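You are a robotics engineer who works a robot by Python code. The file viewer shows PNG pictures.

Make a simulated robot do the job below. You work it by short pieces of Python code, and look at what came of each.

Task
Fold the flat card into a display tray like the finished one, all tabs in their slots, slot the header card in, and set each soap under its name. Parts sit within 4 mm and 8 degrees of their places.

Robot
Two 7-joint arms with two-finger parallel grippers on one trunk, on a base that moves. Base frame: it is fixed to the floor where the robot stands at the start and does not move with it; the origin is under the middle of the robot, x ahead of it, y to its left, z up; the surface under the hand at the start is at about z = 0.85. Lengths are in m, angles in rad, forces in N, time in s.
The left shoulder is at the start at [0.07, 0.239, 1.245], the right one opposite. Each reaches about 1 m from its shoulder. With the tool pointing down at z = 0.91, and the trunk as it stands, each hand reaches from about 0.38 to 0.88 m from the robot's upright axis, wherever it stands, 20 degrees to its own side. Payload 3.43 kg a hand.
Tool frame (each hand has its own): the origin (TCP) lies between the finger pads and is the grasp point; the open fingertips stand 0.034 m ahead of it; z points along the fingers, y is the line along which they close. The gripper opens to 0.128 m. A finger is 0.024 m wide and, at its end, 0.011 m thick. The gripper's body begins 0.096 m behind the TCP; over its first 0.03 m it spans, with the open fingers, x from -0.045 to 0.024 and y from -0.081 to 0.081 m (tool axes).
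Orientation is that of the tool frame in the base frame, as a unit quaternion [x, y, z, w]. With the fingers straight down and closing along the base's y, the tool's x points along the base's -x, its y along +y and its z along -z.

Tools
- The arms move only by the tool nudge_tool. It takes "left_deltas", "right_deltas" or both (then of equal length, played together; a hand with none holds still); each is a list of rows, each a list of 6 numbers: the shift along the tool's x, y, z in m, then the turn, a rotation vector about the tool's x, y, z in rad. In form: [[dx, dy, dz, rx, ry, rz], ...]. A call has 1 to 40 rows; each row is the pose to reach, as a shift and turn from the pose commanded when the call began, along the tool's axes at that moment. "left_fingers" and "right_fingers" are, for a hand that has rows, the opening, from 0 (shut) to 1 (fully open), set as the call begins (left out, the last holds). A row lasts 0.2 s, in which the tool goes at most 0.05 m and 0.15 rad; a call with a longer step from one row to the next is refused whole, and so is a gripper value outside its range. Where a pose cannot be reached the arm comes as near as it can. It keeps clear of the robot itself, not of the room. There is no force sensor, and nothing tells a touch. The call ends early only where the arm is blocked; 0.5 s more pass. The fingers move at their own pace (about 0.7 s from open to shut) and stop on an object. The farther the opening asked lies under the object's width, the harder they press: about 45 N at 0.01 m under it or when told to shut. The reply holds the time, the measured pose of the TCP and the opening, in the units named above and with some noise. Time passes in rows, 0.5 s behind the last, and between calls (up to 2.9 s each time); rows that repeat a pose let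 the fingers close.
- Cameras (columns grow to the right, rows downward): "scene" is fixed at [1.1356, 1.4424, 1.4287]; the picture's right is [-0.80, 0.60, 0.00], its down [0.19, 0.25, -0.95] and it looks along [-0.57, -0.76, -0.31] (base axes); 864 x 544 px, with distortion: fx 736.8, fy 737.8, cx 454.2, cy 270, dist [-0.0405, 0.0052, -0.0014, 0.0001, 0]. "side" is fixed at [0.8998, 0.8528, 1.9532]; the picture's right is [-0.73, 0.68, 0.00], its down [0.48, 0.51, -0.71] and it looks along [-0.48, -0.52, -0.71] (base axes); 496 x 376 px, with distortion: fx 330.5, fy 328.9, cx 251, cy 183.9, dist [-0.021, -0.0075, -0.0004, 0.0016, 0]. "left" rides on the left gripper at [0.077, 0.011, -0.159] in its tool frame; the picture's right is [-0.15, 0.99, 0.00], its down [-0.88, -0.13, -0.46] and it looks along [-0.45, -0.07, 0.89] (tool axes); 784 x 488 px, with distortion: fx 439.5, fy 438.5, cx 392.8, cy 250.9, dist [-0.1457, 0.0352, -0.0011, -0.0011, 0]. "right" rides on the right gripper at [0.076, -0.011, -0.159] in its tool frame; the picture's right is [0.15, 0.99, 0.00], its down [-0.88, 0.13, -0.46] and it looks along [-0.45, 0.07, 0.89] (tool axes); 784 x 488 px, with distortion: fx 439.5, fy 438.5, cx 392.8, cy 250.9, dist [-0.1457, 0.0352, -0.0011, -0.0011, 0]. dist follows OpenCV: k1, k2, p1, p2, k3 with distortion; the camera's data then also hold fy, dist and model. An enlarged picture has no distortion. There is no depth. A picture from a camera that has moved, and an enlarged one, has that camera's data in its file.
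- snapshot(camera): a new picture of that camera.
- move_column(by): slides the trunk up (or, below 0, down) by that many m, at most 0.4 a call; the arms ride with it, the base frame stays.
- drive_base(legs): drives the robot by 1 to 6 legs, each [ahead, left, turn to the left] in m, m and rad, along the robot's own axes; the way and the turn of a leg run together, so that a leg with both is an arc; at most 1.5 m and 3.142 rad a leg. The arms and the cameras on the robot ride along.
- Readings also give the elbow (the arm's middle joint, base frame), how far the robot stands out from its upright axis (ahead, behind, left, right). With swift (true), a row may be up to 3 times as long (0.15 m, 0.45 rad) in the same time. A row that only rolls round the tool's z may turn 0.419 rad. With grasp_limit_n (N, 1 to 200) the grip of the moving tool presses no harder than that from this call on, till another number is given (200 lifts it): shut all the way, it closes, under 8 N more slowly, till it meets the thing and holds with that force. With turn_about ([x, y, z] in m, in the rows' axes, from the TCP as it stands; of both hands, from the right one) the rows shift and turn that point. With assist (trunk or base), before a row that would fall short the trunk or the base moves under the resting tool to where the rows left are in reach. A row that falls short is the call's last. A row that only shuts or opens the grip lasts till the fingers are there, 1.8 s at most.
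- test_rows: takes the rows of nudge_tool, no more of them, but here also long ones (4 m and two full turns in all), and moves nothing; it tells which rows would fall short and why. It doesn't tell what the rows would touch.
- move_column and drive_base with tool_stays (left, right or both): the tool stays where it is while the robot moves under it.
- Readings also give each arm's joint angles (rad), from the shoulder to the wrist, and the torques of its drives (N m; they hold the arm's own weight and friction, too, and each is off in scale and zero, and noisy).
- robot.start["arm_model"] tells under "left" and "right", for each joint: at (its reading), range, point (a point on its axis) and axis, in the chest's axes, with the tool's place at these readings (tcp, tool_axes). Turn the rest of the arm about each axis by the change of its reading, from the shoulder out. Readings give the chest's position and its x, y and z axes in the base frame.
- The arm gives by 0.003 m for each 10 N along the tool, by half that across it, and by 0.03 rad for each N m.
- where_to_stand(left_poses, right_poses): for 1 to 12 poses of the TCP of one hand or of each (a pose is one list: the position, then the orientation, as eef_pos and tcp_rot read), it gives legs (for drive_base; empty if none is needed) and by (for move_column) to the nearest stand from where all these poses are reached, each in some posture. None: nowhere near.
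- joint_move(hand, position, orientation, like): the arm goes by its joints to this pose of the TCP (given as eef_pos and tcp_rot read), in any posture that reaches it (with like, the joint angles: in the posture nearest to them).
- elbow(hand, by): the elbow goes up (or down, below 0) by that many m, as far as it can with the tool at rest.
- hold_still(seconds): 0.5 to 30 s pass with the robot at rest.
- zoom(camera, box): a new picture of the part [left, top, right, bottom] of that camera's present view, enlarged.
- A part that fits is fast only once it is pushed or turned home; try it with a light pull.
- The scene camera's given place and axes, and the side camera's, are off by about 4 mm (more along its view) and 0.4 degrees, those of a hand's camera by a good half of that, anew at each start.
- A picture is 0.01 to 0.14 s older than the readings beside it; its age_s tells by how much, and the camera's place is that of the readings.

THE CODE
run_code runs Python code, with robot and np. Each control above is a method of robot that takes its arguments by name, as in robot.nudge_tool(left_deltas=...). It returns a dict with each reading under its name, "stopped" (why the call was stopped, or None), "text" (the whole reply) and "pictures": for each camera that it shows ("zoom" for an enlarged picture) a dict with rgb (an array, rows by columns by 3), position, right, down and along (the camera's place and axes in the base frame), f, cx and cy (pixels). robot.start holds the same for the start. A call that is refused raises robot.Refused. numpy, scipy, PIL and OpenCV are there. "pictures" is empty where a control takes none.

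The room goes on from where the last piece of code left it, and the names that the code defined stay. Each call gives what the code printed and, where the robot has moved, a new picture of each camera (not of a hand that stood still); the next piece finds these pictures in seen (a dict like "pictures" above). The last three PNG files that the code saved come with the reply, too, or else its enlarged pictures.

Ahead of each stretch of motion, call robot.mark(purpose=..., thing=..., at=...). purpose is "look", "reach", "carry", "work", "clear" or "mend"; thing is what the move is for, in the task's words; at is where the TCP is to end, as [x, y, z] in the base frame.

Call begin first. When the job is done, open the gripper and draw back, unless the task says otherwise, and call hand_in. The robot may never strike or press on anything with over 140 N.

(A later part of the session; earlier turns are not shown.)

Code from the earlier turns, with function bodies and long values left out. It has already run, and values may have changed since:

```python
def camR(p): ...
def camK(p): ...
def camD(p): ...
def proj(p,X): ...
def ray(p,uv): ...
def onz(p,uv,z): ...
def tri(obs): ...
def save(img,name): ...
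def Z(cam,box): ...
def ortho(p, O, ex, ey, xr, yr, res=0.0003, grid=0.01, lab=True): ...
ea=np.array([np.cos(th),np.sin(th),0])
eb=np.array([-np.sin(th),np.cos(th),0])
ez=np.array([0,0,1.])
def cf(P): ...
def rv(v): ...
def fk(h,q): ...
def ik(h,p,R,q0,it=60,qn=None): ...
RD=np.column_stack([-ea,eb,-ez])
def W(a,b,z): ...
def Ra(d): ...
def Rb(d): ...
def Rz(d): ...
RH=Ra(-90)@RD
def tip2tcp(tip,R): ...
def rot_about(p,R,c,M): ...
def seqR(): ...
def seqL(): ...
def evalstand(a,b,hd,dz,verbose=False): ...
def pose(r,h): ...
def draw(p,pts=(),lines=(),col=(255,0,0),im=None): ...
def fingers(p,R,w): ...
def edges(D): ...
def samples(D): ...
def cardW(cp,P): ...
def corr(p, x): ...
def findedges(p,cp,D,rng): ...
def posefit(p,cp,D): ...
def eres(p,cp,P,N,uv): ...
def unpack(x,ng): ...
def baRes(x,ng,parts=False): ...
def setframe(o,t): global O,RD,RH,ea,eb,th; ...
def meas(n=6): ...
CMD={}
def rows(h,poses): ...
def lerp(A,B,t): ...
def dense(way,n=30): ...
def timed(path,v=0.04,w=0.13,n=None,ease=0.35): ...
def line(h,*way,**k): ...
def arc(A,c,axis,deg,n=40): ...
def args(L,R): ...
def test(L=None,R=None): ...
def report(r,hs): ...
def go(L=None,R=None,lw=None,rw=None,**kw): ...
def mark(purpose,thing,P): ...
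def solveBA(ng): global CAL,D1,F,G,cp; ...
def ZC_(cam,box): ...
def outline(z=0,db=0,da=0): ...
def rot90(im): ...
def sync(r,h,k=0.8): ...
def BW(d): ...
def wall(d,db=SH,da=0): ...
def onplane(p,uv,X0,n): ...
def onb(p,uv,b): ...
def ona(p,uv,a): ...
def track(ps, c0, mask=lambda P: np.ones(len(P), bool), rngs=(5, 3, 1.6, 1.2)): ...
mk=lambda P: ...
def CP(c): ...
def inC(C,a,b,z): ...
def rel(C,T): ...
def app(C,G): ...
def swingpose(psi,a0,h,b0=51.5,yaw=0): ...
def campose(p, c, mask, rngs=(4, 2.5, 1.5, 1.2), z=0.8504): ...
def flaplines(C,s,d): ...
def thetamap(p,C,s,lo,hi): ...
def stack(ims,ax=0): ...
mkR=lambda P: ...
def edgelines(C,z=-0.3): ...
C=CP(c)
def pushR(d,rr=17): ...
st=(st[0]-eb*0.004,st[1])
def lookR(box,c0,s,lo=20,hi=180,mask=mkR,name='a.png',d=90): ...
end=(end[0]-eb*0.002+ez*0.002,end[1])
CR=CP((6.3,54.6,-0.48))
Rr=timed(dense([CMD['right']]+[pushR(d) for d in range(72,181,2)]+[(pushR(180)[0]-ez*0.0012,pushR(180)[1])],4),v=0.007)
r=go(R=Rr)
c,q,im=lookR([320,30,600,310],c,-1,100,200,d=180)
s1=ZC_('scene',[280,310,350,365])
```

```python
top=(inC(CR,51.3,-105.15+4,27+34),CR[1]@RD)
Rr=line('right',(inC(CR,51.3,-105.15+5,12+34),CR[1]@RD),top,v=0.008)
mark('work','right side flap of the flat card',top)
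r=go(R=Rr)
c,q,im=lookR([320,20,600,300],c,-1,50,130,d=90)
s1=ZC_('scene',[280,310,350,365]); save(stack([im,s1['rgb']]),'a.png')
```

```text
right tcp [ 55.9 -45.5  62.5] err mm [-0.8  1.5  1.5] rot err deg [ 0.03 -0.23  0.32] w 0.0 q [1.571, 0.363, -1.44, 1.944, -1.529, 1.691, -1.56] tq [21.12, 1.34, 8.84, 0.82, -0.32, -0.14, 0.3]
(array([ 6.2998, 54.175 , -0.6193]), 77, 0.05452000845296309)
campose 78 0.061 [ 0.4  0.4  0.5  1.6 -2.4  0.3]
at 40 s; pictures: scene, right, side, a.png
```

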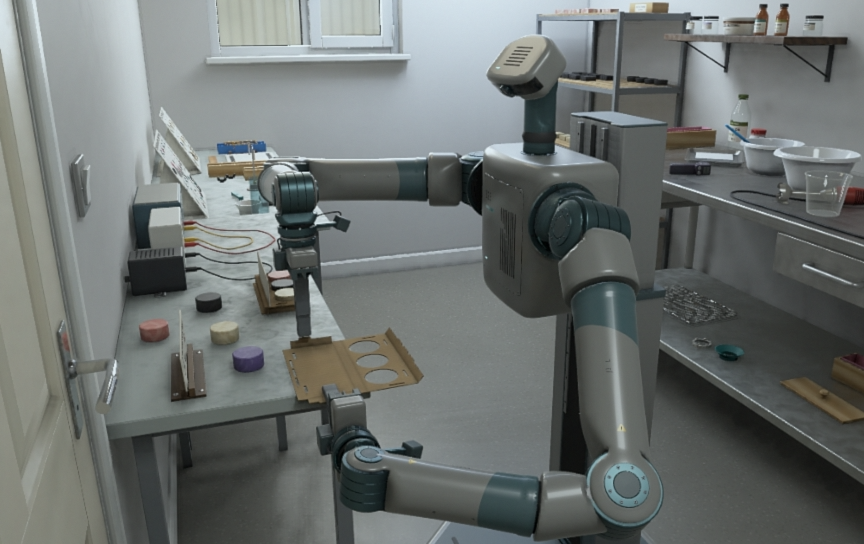

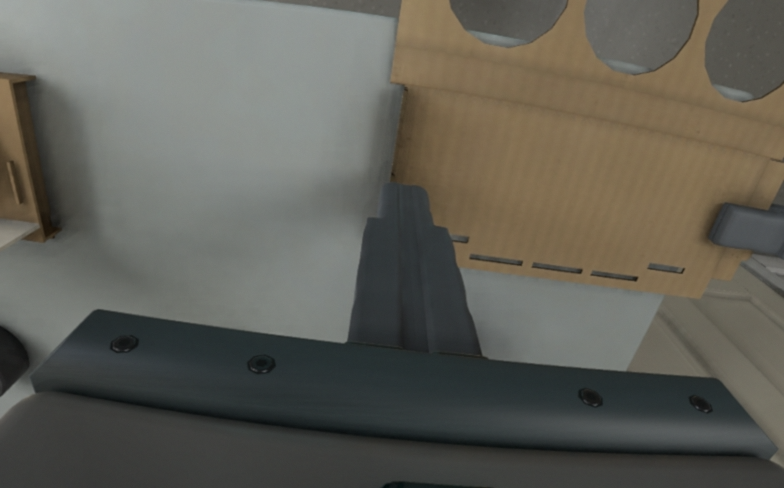

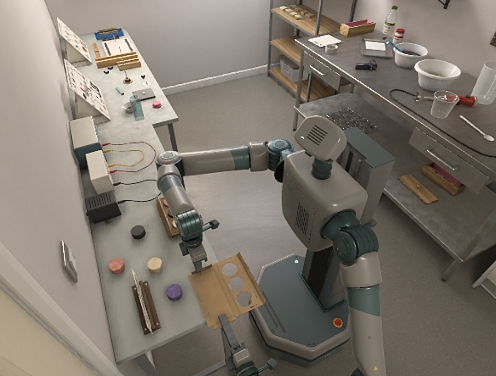

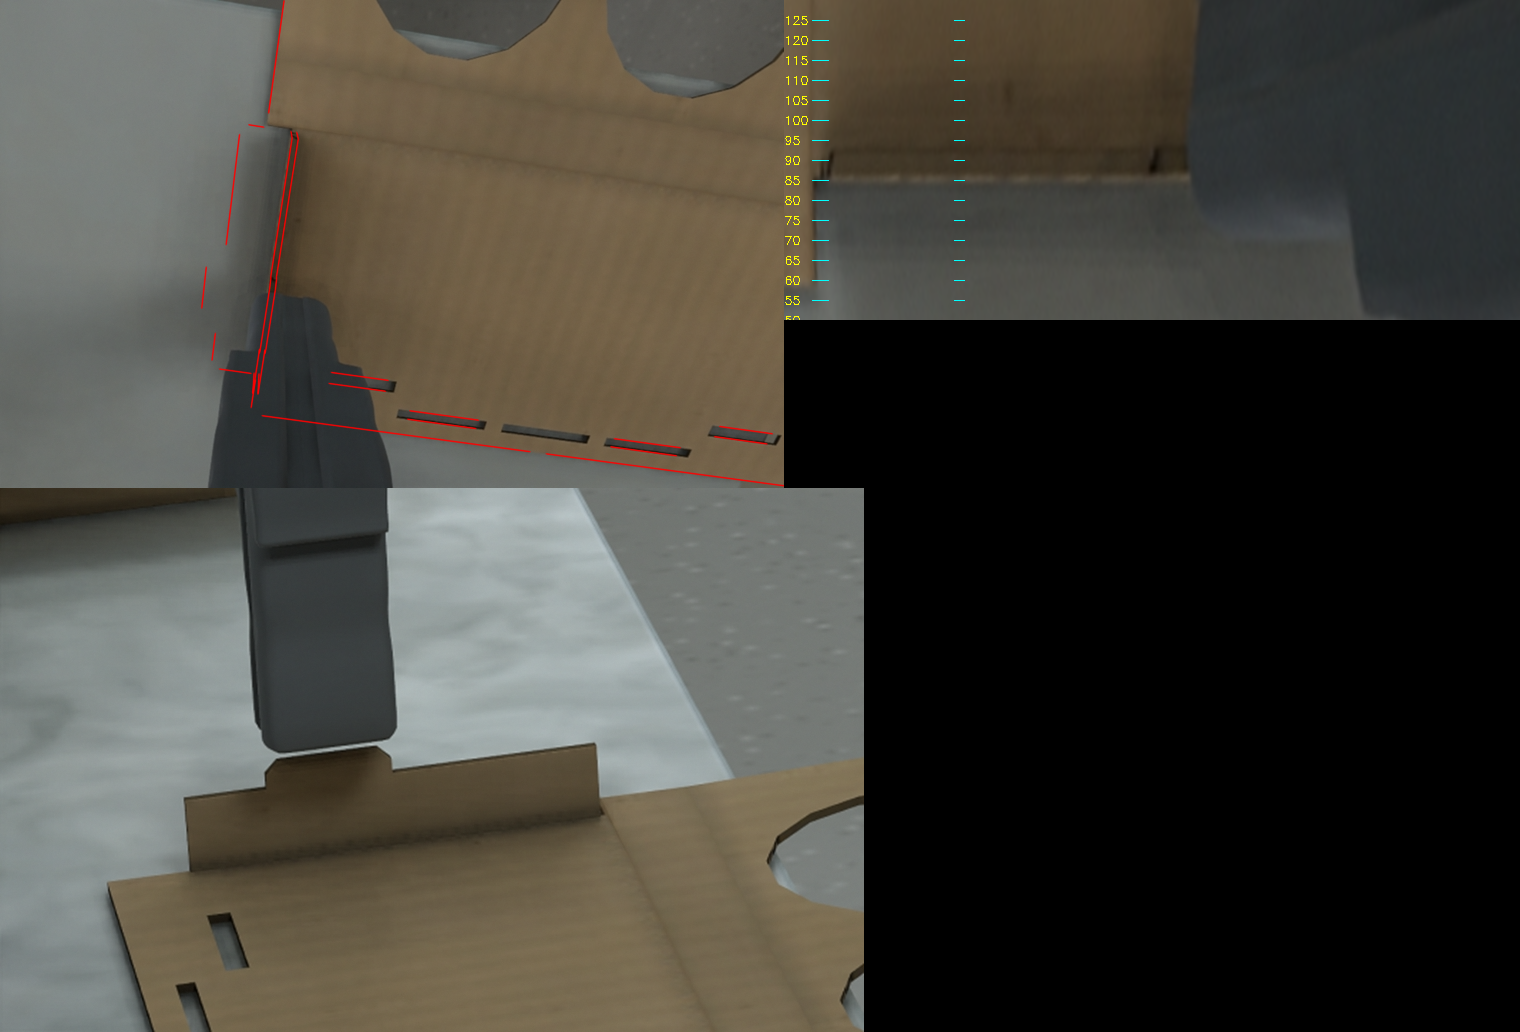

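```python
sync(r,'right',0.7)
CR=CP((6.2,54.3,-0.58))
AN=(inC(CR,56,52,33.2),CR[1]@RD)
Rr=line('right',(inC(CR,53,-60,60),AN[1]),(inC(CR,56,35,52),AN[1]),(inC(CR,56,52,42),AN[1]),v=0.03)+[lerp((inC(CR,56,52,42),AN[1]),AN,t) for t in (0.6,1)]
mark('reach','base of the flat card',AN)
r=go(R=Rr); rA=r
mkL=lambda P:(P[:,0]>-104)&~((P[:,1]<-100)&(P[:,0]>-2))&~((P[:,1]>106)&(P[:,0]>-2))
c,q,im=lookR([300,0,640,320],c,1,-20,60,mask=mkL,d=0)
save(draw(q,lines=fingers(*CMD['left'],0.002),im=im),'a.png')
```

```text
right tcp [ 62.8 104.5  35.8] err mm [ 0.1 -1.2  2.6] rot err deg [ 0.02 -0.11 -0.16] w 0.0 q [1.546, 0.014, -1.489, 1.634, -1.595, 1.653, -1.517] tq [20.4, 1.22, 6.85, 0.66, -0.92, -0.49, 0.19]
(array([ 3.8072, 53.4554, -0.6296]), 46, 0.07052181043005662)
campose 46 0.055 [-0.5 -0.2 -0.  -0.8  2.6  0.4]
at 42 s; pictures: scene, right, side, a.png
```

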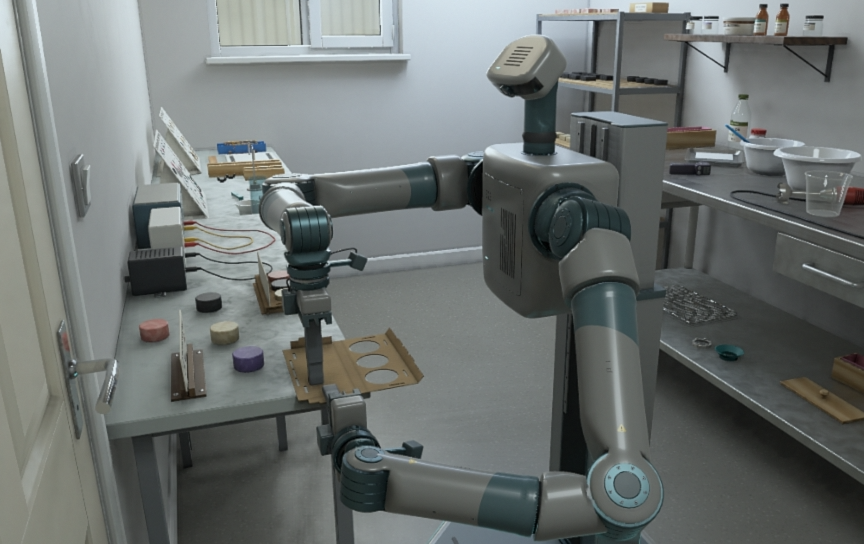

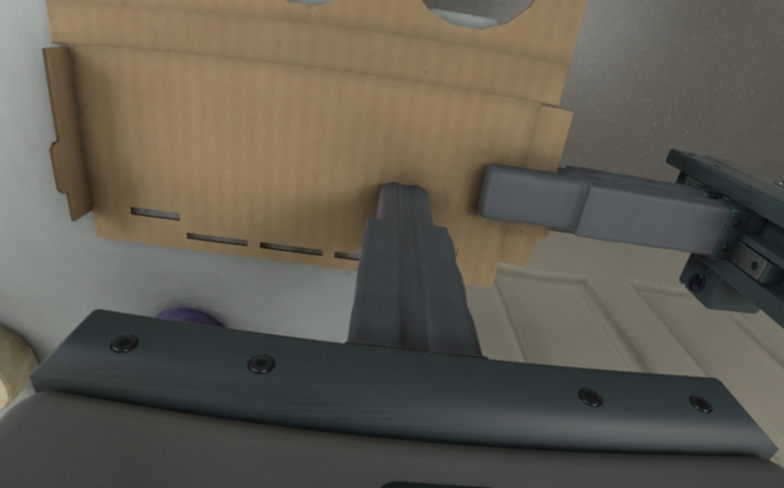

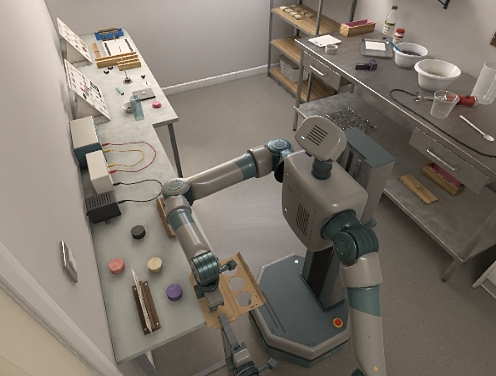

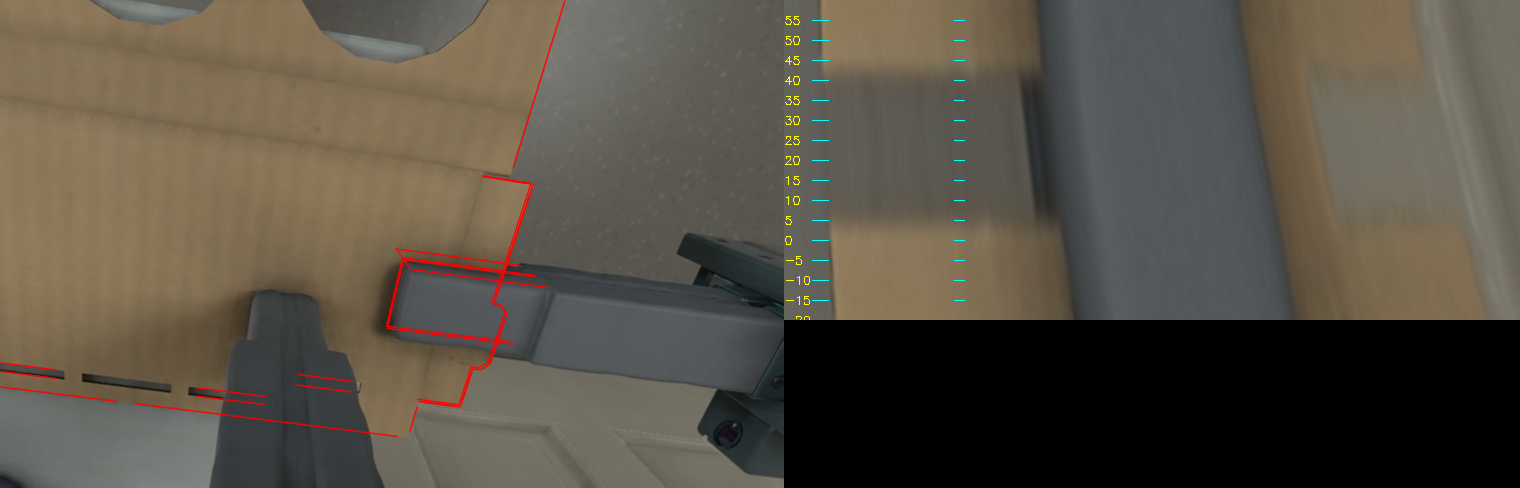

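```python
CL=CP((3.5,53.5,-0.6))
def LH(a,bt,zc,roll=0): return (inC(CL,a,bt+34,zc),CL[1]@Rb(roll)@RH)
def sweepL(d):
    t=np.radians(d)
    if d<=90:
        rr=13+13*(d/90)**1.5; bt=105.15+min(rr,21.05)*np.cos(t)+0.85*np.sin(t); zc=rr*np.sin(t)-0.85*np.cos(t)-23
    else:
        rr=np.interp(d,[90,110],[15,16.5]); bt=105.15+rr*np.cos(t)+0.85*np.sin(t); zc=rr*np.sin(t)-0.85*np.cos(t)-12
    return LH(51,bt,zc)
L=[CMD['left']]+line('left',LH(47,128,0),LH(50,134,-8),LH(51,133,-23),LH(51,127,-28),LH(51,119,-27),v=0.013)
L+=timed(dense([L[-1]]+[sweepL(d) for d in range(0,136,5)]+[LH(51,88,0.8)],4),v=0.0075)
print(len(L)); test(L)
mark('work','left side flap of the flat card',L[-1])
r=go(L,lw=24)
c,q,im=lookR([300,0,640,320],c,1,60,200,mask=mkL,d=140)
```

```text
18
every row is in reach
left tcp [ 54.6 175.5   3.9] err mm [-1.2  0.6  3.1] rot err deg [-0.01  0.08  0.3 ] w 0.0245 q [0.251, 0.654, -0.169, 1.765, -0.941, 1.323, -2.838] tq [11.48, 7.52, 7.63, 5.5, 0.55, -0.34, -0.02]
(array([ 4.1878, 54.7956, -0.2434]), 47, 0.05685541176949511)
campose 47 0.056 [-0.6 -0.1  0.  -0.5  2.9  0.3]
at 46 s; pictures: scene, left, side, a.png
```

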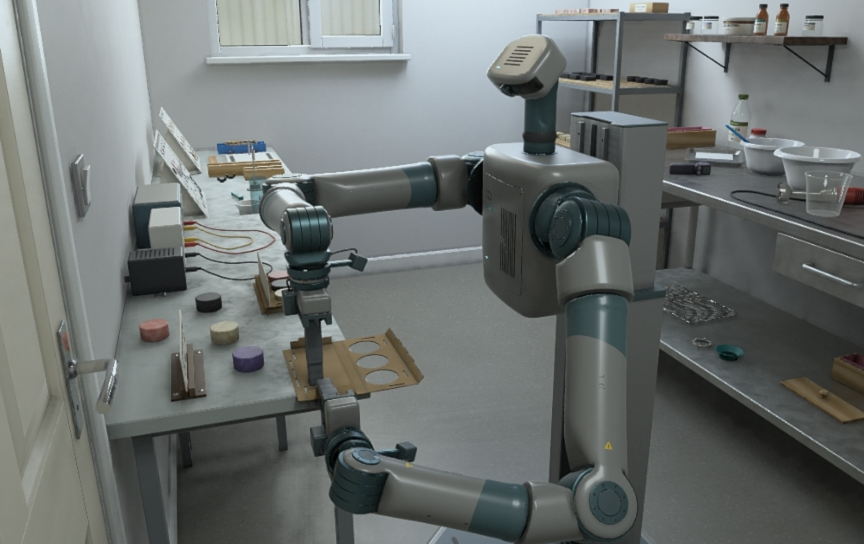

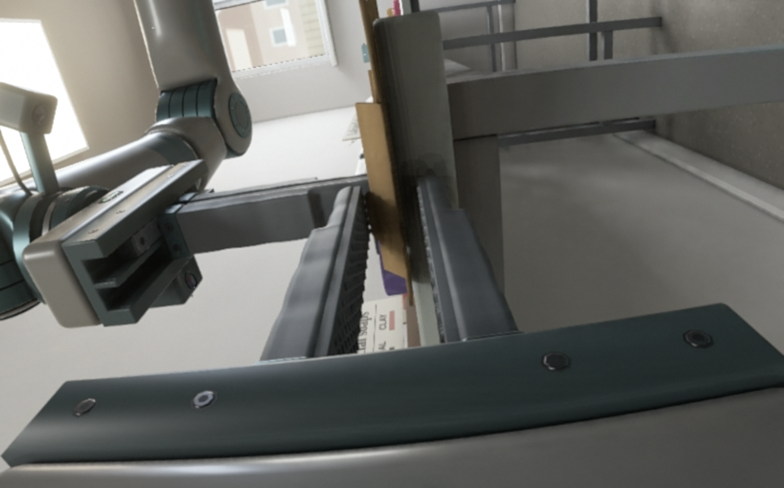

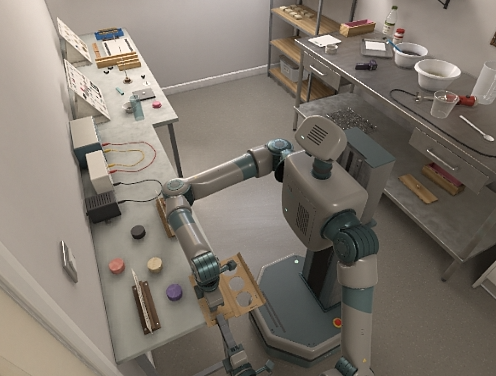

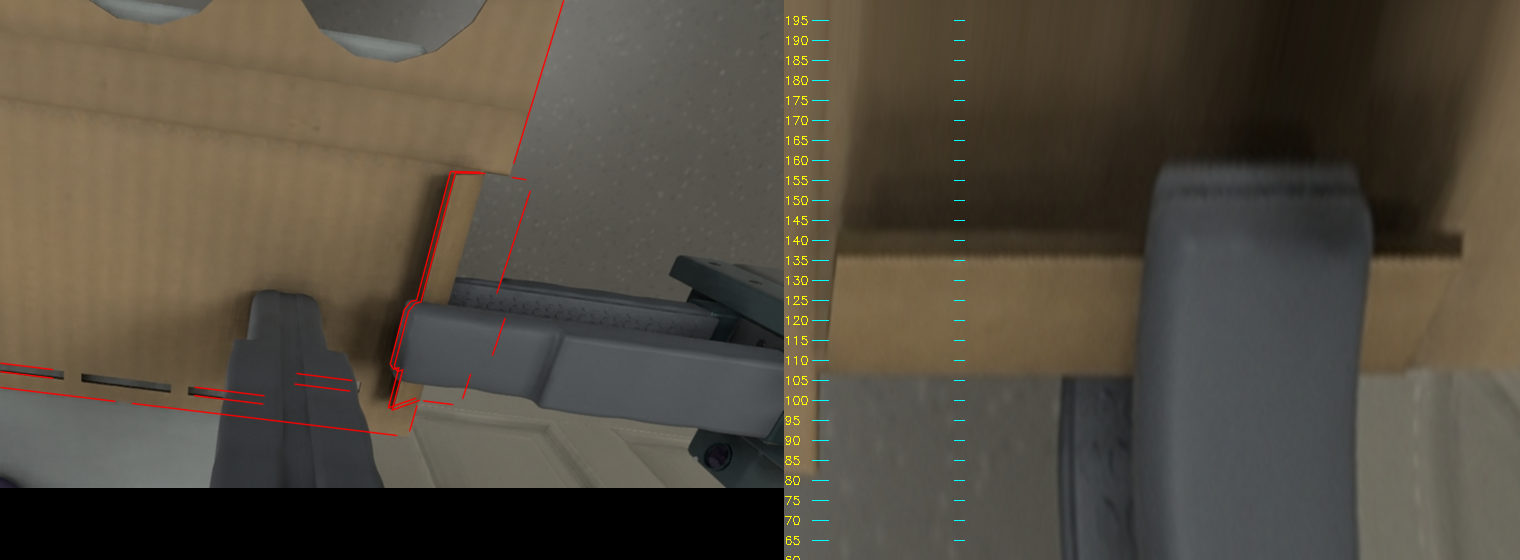

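```python
sync(r,'left',0.8)
T=LH(51,88,1.0)
mark('work','left side flap of the flat card',T)
r=go([T]*5,lw=0,grasp_limit_n=15)
c,q,im=lookR([300,0,640,320],c,1,120,200,mask=mkL,d=180)
e2=ZC_('left',[330,60,480,260]); save(stack([im,e2['rgb']]),'a.png')
```

```text
left tcp [ 55.6 173.8   0.8] err mm [-0.2 -1.2 -0.2] rot err deg [-0.4  -0.06 -0.44] w 0.0032 q [0.26, 0.646, -0.175, 1.749, -0.937, 1.337, -2.848] tq [10.43, 8.54, 6.84, 3.63, -0.53, -0.12, 0.03]
(array([ 4.1824, 55.2104, -0.2253]), 45, 0.09889806279567298)
campose 45 0.073 [-0.4 -0.  -0.6  0.2  1.4 -0.2]
at 48 s; pictures: scene, left, side, a.png
```

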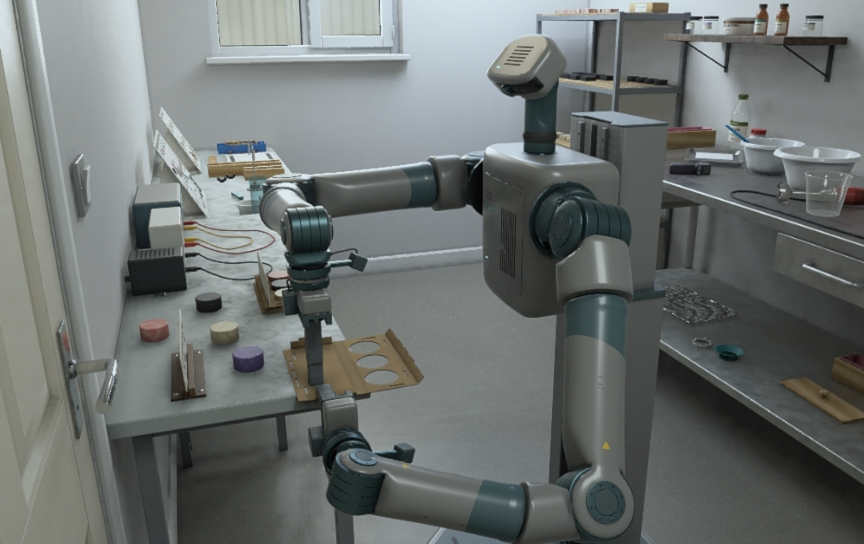

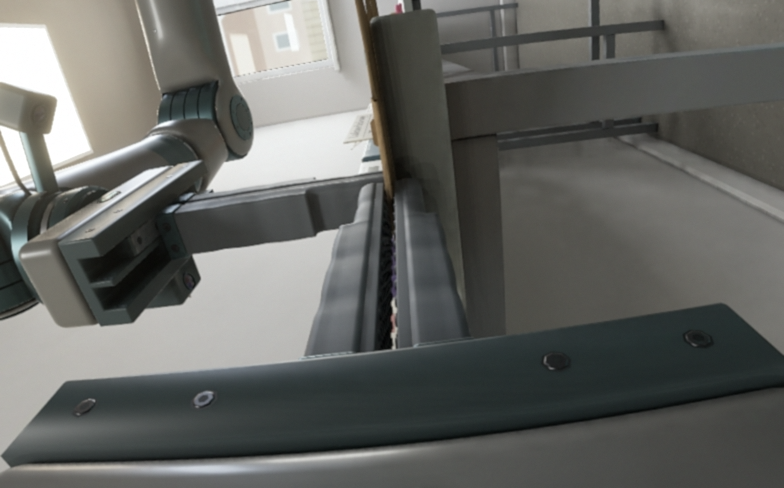

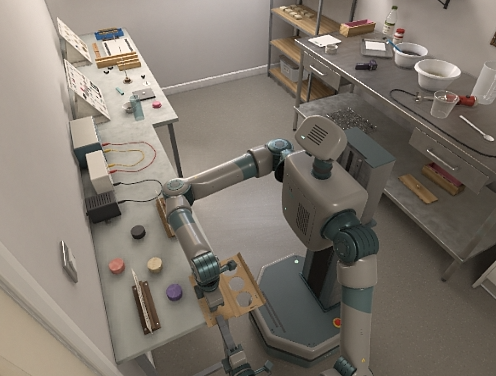

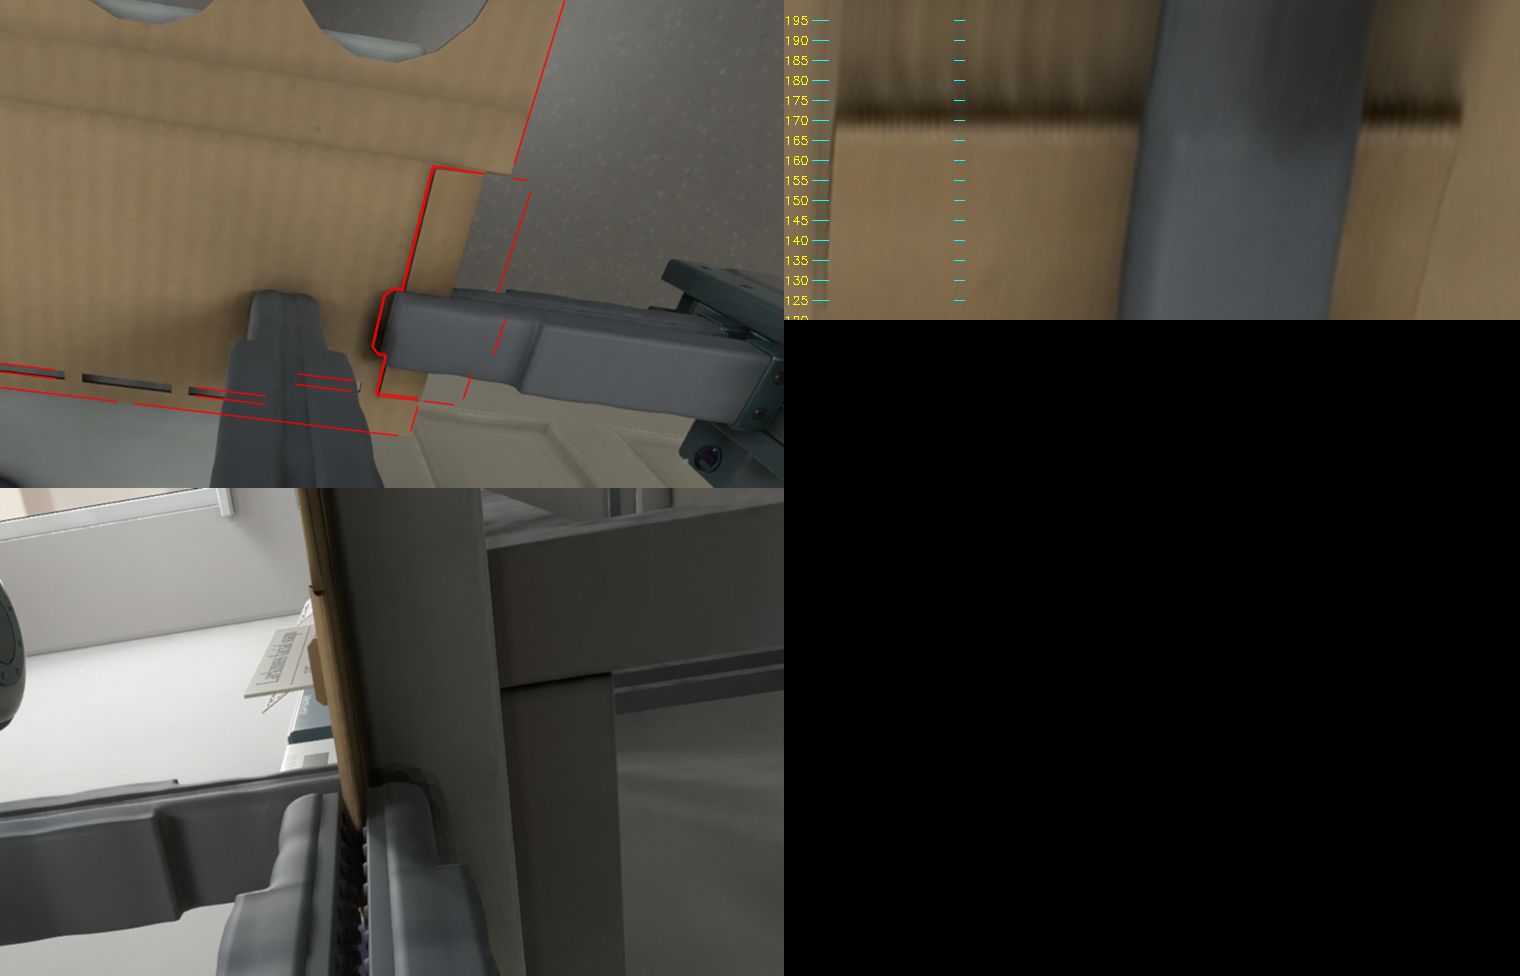

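```python
CL=CP((3.8,54.5,-0.25))
L=line('left',LH(51,92,4.5),LH(51,112,5),LH(45,123,4),v=0.012)
L+=timed(dense([L[-1],LH(20,126,3),LH(-120,126,2),LH(-135,122,2),LH(-140,110,2),LH(-138,80,2)]),v=0.035)
print(len(L)); test(L)
mark('reach','back wall of the flat card',L[-1])
r=go(L,lw=13)
c,q,im=lookR([300,0,640,320],c,1,50,130,mask=mkL,d=90)
e2=ZC_('left',[300,100,480,300]); s1=ZC_('scene',[340,320,460,400]); save(stack([im,stack([e2['rgb'],s1['rgb']],1)]),'a.png')
```

```text
12
every row is in reach
left tcp [-133.1  168.8   -0.7] err mm [ 0.6 -0.3 -2.7] rot err deg [-0.13 -0.26 -0.21] w 0.0132 q [-0.267, 0.545, 0.208, 2.234, -1.016, 1.395, -2.745] tq [3.67, 7.28, 5.15, 5.83, 0.7, -0.45, -0.08]
(array([ 4.1047, 55.2138, -0.2496]), 45, 0.09940584691101519)
campose 45 0.094 [-0.5 -0.3  0.1 -1.5  2.7  0.1]
at 51 s; pictures: scene, left, side, a.png
```

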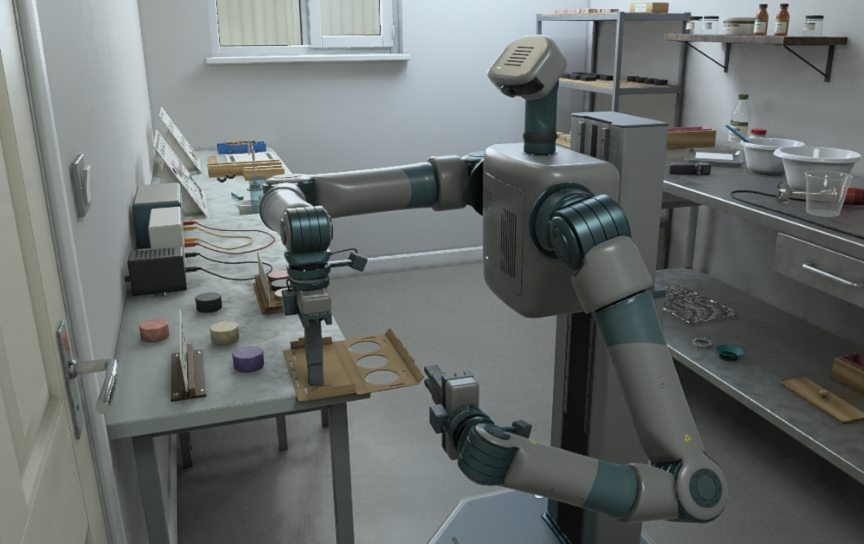

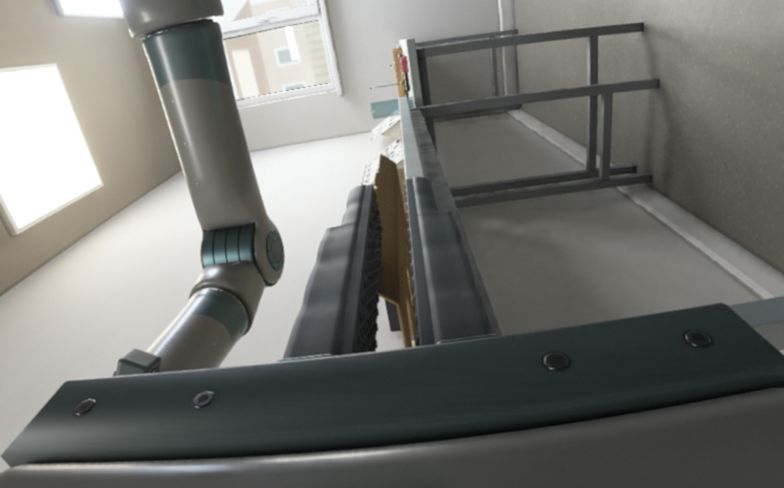

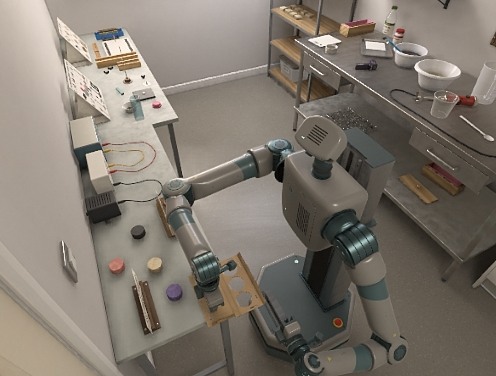

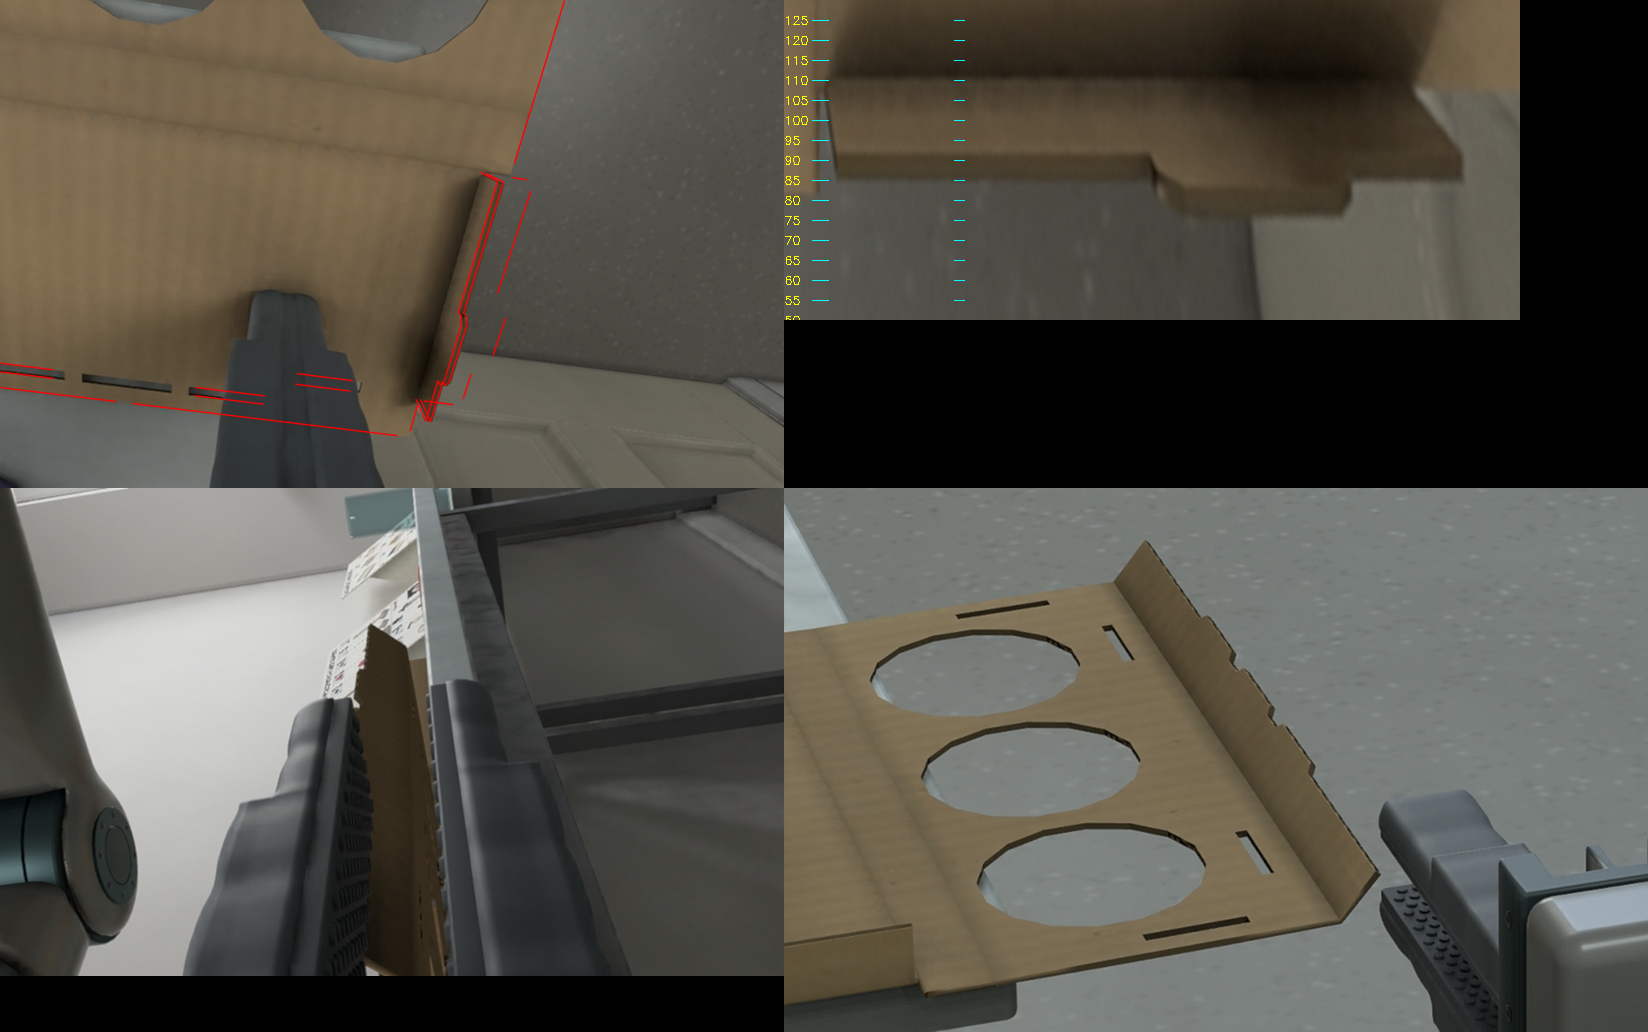

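```python
sync(r,'left',0.8)
way=[LH(-106.7-15.7*np.cos(np.radians(d))-0.85*np.sin(np.radians(d))-12,80,15.7*np.sin(np.radians(d))-11) for d in range(48,91,7)]+[LH(-112,80,4.7),LH(-101,80,4)]
L=line('left',*way,v=0.006); print(len(L))
mark('work','back wall of the flat card',L[-1])
r=go(L)
e2=ZC_('left',[300,100,480,300]); s1=ZC_('scene',[340,320,460,400]); save(stack([e2['rgb'],s1['rgb']],1),'a.png')
```

```text
8
left tcp [-97.8 169.5   3. ] err mm [-1.1  0.5 -1. ] rot err deg [-0.04  0.24 -0.21] w 0.0132 q [-0.161, 0.552, 0.161, 2.168, -1.023, 1.393, -2.71] tq [6.4, 7.33, 6.3, 3.38, -0.19, -1.76, 0.08]
at 53 s; pictures: scene, left, side, a.png
```

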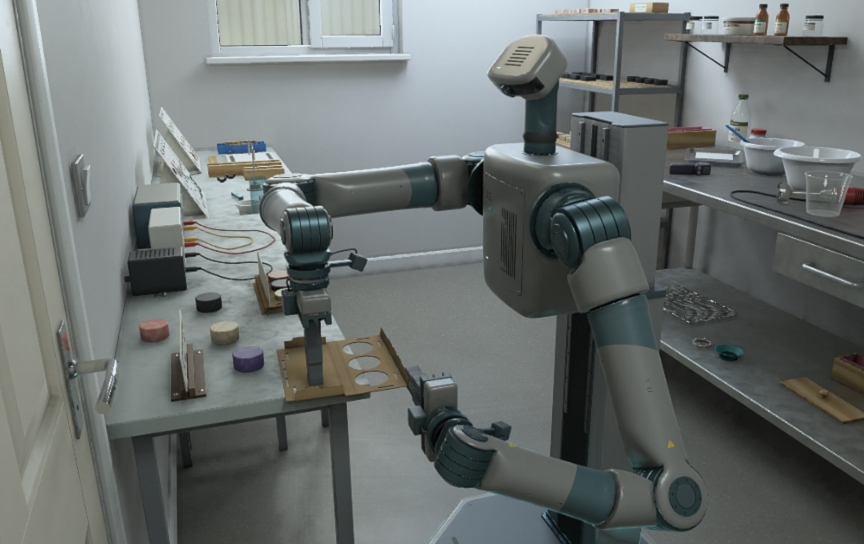

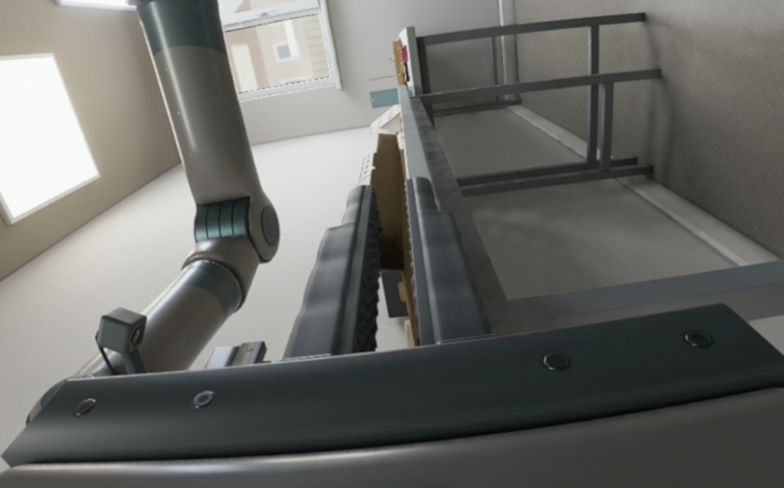

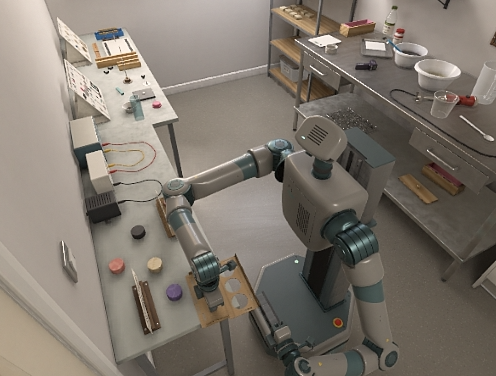

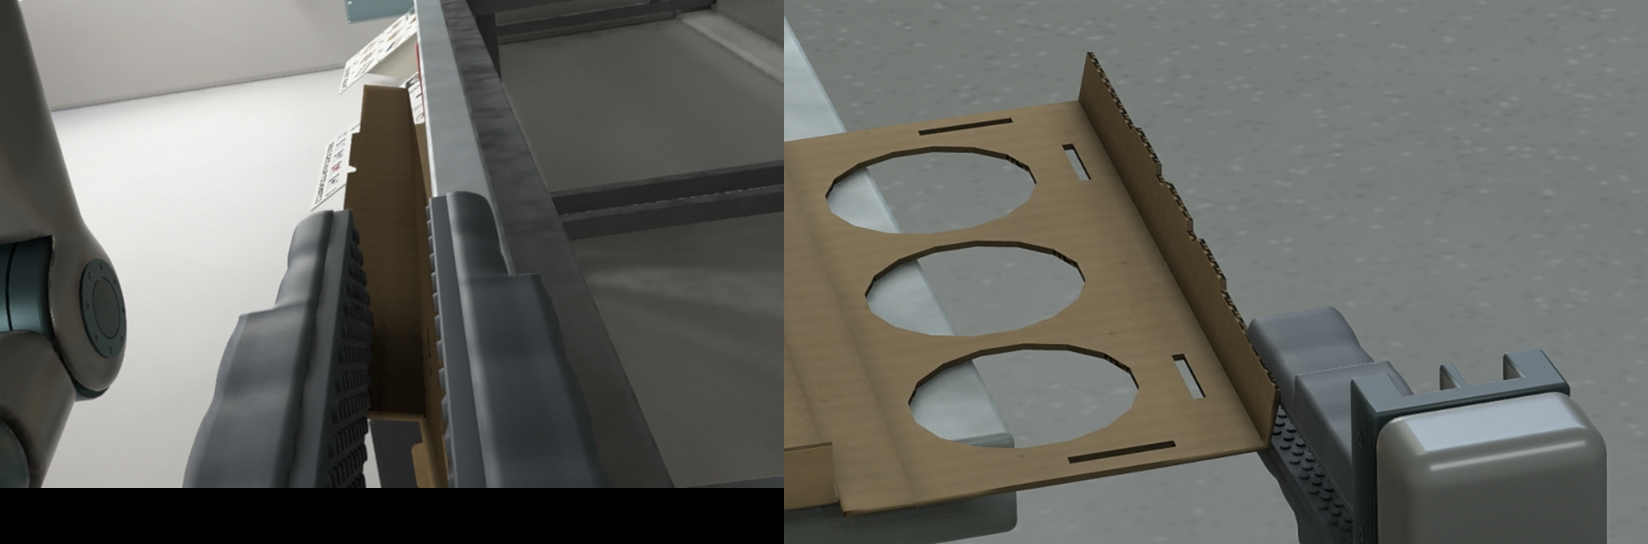

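```python
print(r['text'])
p=ZC_('right',[40,0,640,330]); 
save(ortho(p,W(0,0,-0.3),-eb,ea,(-0.19,0.08),(-0.04,0.16),res=0.00025),'a.png')
s1=ZC_('scene',[235,315,435,420]); save(s1['rgb'],'b.png')
```

```text
clock: 52.6
left_eef_pos: [0.5173, 0.5031, 0.8537]
left_tcp_rot: [-0.105, -0.699, 0.699, 0.108]
left_width: 0.0132
left_joint angles: [-0.161, 0.552, 0.161, 2.168, -1.023, 1.393, -2.71]
left_joint torques: [6.4, 7.33, 6.3, 3.38, -0.19, -1.76, 0.08]
left_elbow: [0.2989, 0.8617, 0.741]
right_eef_pos: [0.6524, 0.3943, 0.8854]
right_tcp_rot: [0.152, 0.988, -0.001, 0.003]
right_width: 0.0
right_joint angles: [1.546, 0.012, -1.491, 1.628, -1.599, 1.653, -1.52]
right_joint torques: [19.85, 0.63, 7.33, 2.78, 0.91, -0.42, 0.17]
right_elbow: [0.5336, 0.0791, 1.1006]
left joints allow a turn about the tool's z of: [0.524, -6.283]
trunk travel left (down, up): [-0.585, 0.355]
robot x, y, heading: [0.118, 0.4265, -0.3]
stands out: [0.583, 0.299, 0.547, 0.3]
chest position: [0.1204, 0.4279, 1.1047]
chest axes: [[0.9558, -0.2939, -0.0024], [0.2939, 0.9558, -0.0016], [0.0027, 0.0008, 1.0]]
at 53 s; pictures: a.png, b.png
```

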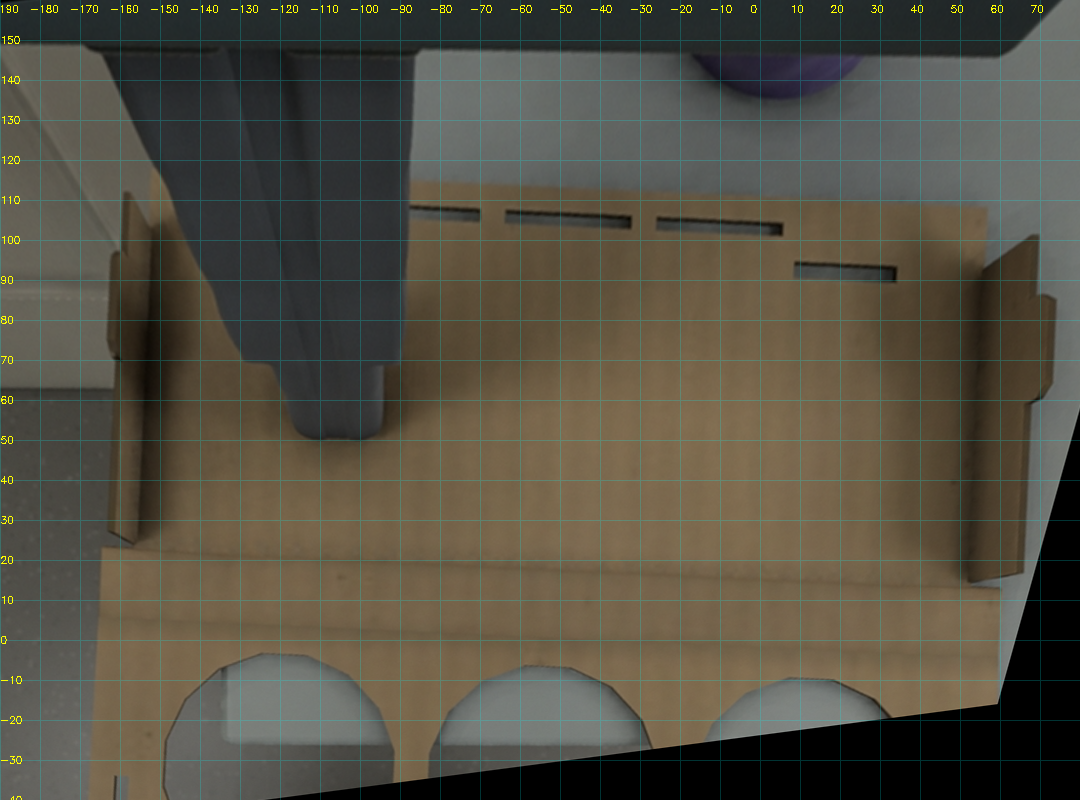

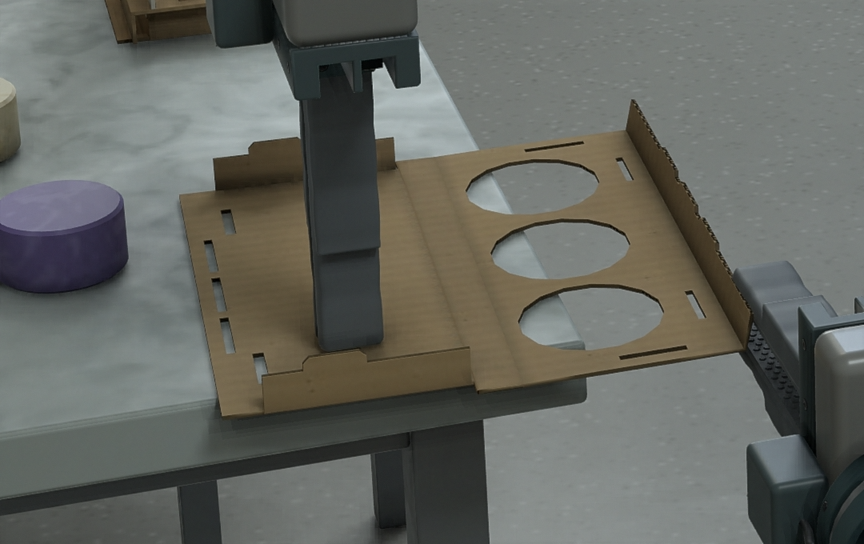

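```python
mkL2=lambda P:(P[:,0]>-104)&~((np.abs(P[:,1])>104)&(P[:,0]>-2))
c=track([p],(19.3,52.3,-2.6),mkL2,rngs=(3,1.6,1.2)); print(c); c=c[0]
CL=CP((c[0]-0.3,c[1]-0.5,c[2]))
AN2=(CMD['right'][0]-ez*0.0065,CMD['right'][1])
L=[CMD['left']]*2+line('left',LH(-114,80,4.2),LH(-107,80,6.3),v=0.004)
print(len(L),cf(L[-1][0]))
mark('mend','back wall of the flat card',L[-1])
r=go(L,[lerp(CMD['right'],AN2,0.5),AN2])
p=ZC_('right',[40,0,640,330]); print(track([p],c,mkL2,rngs=(4,1.6,1.2)))
e2=ZC_('left',[300,100,480,300]); s1=ZC_('scene',[330,320,450,400]); save(stack([e2['rgb'],s1['rgb']],1),'a.png')
```

```text
(array([18.7418, 51.8437, -2.6699]), 85, 0.11103375129891295)
6 [-83.1316 170.2042   6.3   ]
left tcp [-86.2 170.8   6.6] err mm [-3.1  0.6  0.3] rot err deg [ 0.34 -0.12 -0.67] w 0.0133 q [-0.091, 0.565, 0.124, 2.115, -1.004, 1.433, -2.71] tq [8.0, 8.43, 7.98, 1.65, -0.87, -3.48, 0.07]
right tcp [ 64.2 104.1  35.4] err mm [ 1.5 -1.7  8.7] rot err deg [ 0.11 -0.79 -0.28] w 0.0 q [1.545, 0.016, -1.491, 1.627, -1.606, 1.648, -1.52] tq [14.17, -0.12, -0.1, 3.03, 2.53, -0.5, 0.14]
(array([21.2291, 52.2841, -3.4097]), 85, 0.17923633153494647)
at 55 s; pictures: scene, left, side, a.png
```

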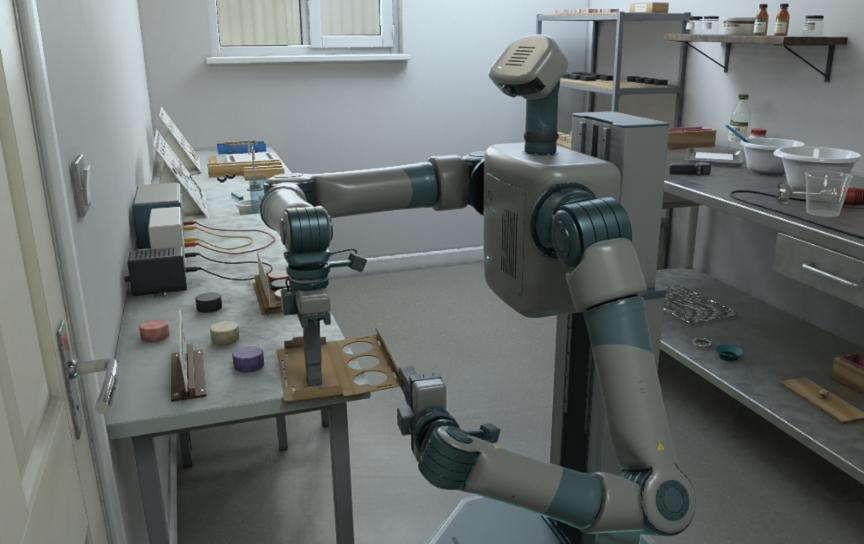

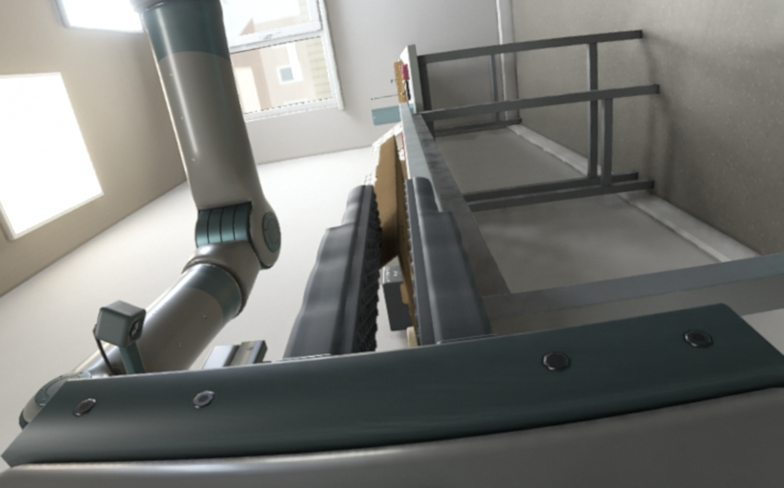

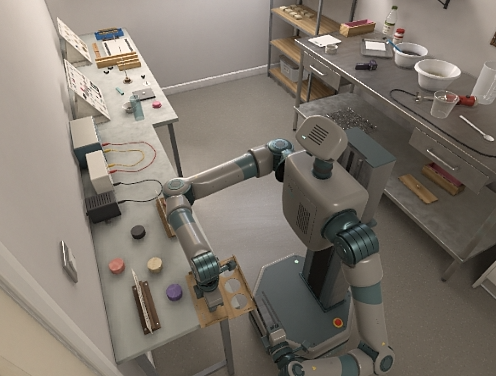

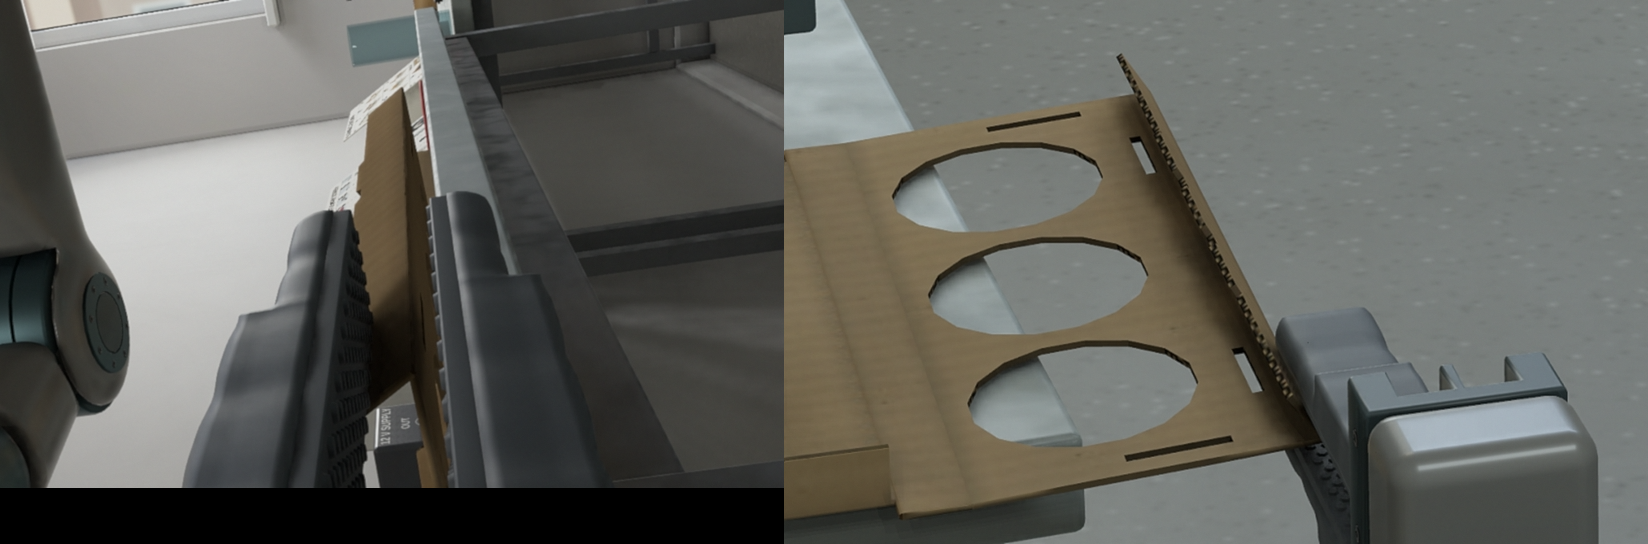

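```python
L=[LH(-105,80,6),LH(-103,80,5),LH(-102,80,4),LH(-102,80,3),LH(-102,80,2.5)]
mark('work','back wall of the flat card',L[-1])
r=go(L,lw=0,grasp_limit_n=28)
p=ZC_('right',[40,0,640,330]); cc=track([p],(21,52.3,-3.4),mkL2,rngs=(4,1.6,1.2)); print(cc)
e2=ZC_('left',[300,100,480,300]); s1=ZC_('scene',[330,320,450,400]); save(stack([e2['rgb'],s1['rgb']],1),'a.png')
```

```text
left tcp [-82.  170.6   3.4] err mm [-3.8  0.7  0.9] rot err deg [-0.02  0.16 -0.99] w 0.0017 q [-0.082, 0.562, 0.115, 2.1, -1.004, 1.438, -2.714] tq [8.63, 6.54, 8.25, 2.09, -0.93, -3.6, 0.02]
(array([21.7961, 52.2208, -3.646 ]), 86, 0.1383924427853374)
at 56 s; pictures: scene, left, side, a.png
```

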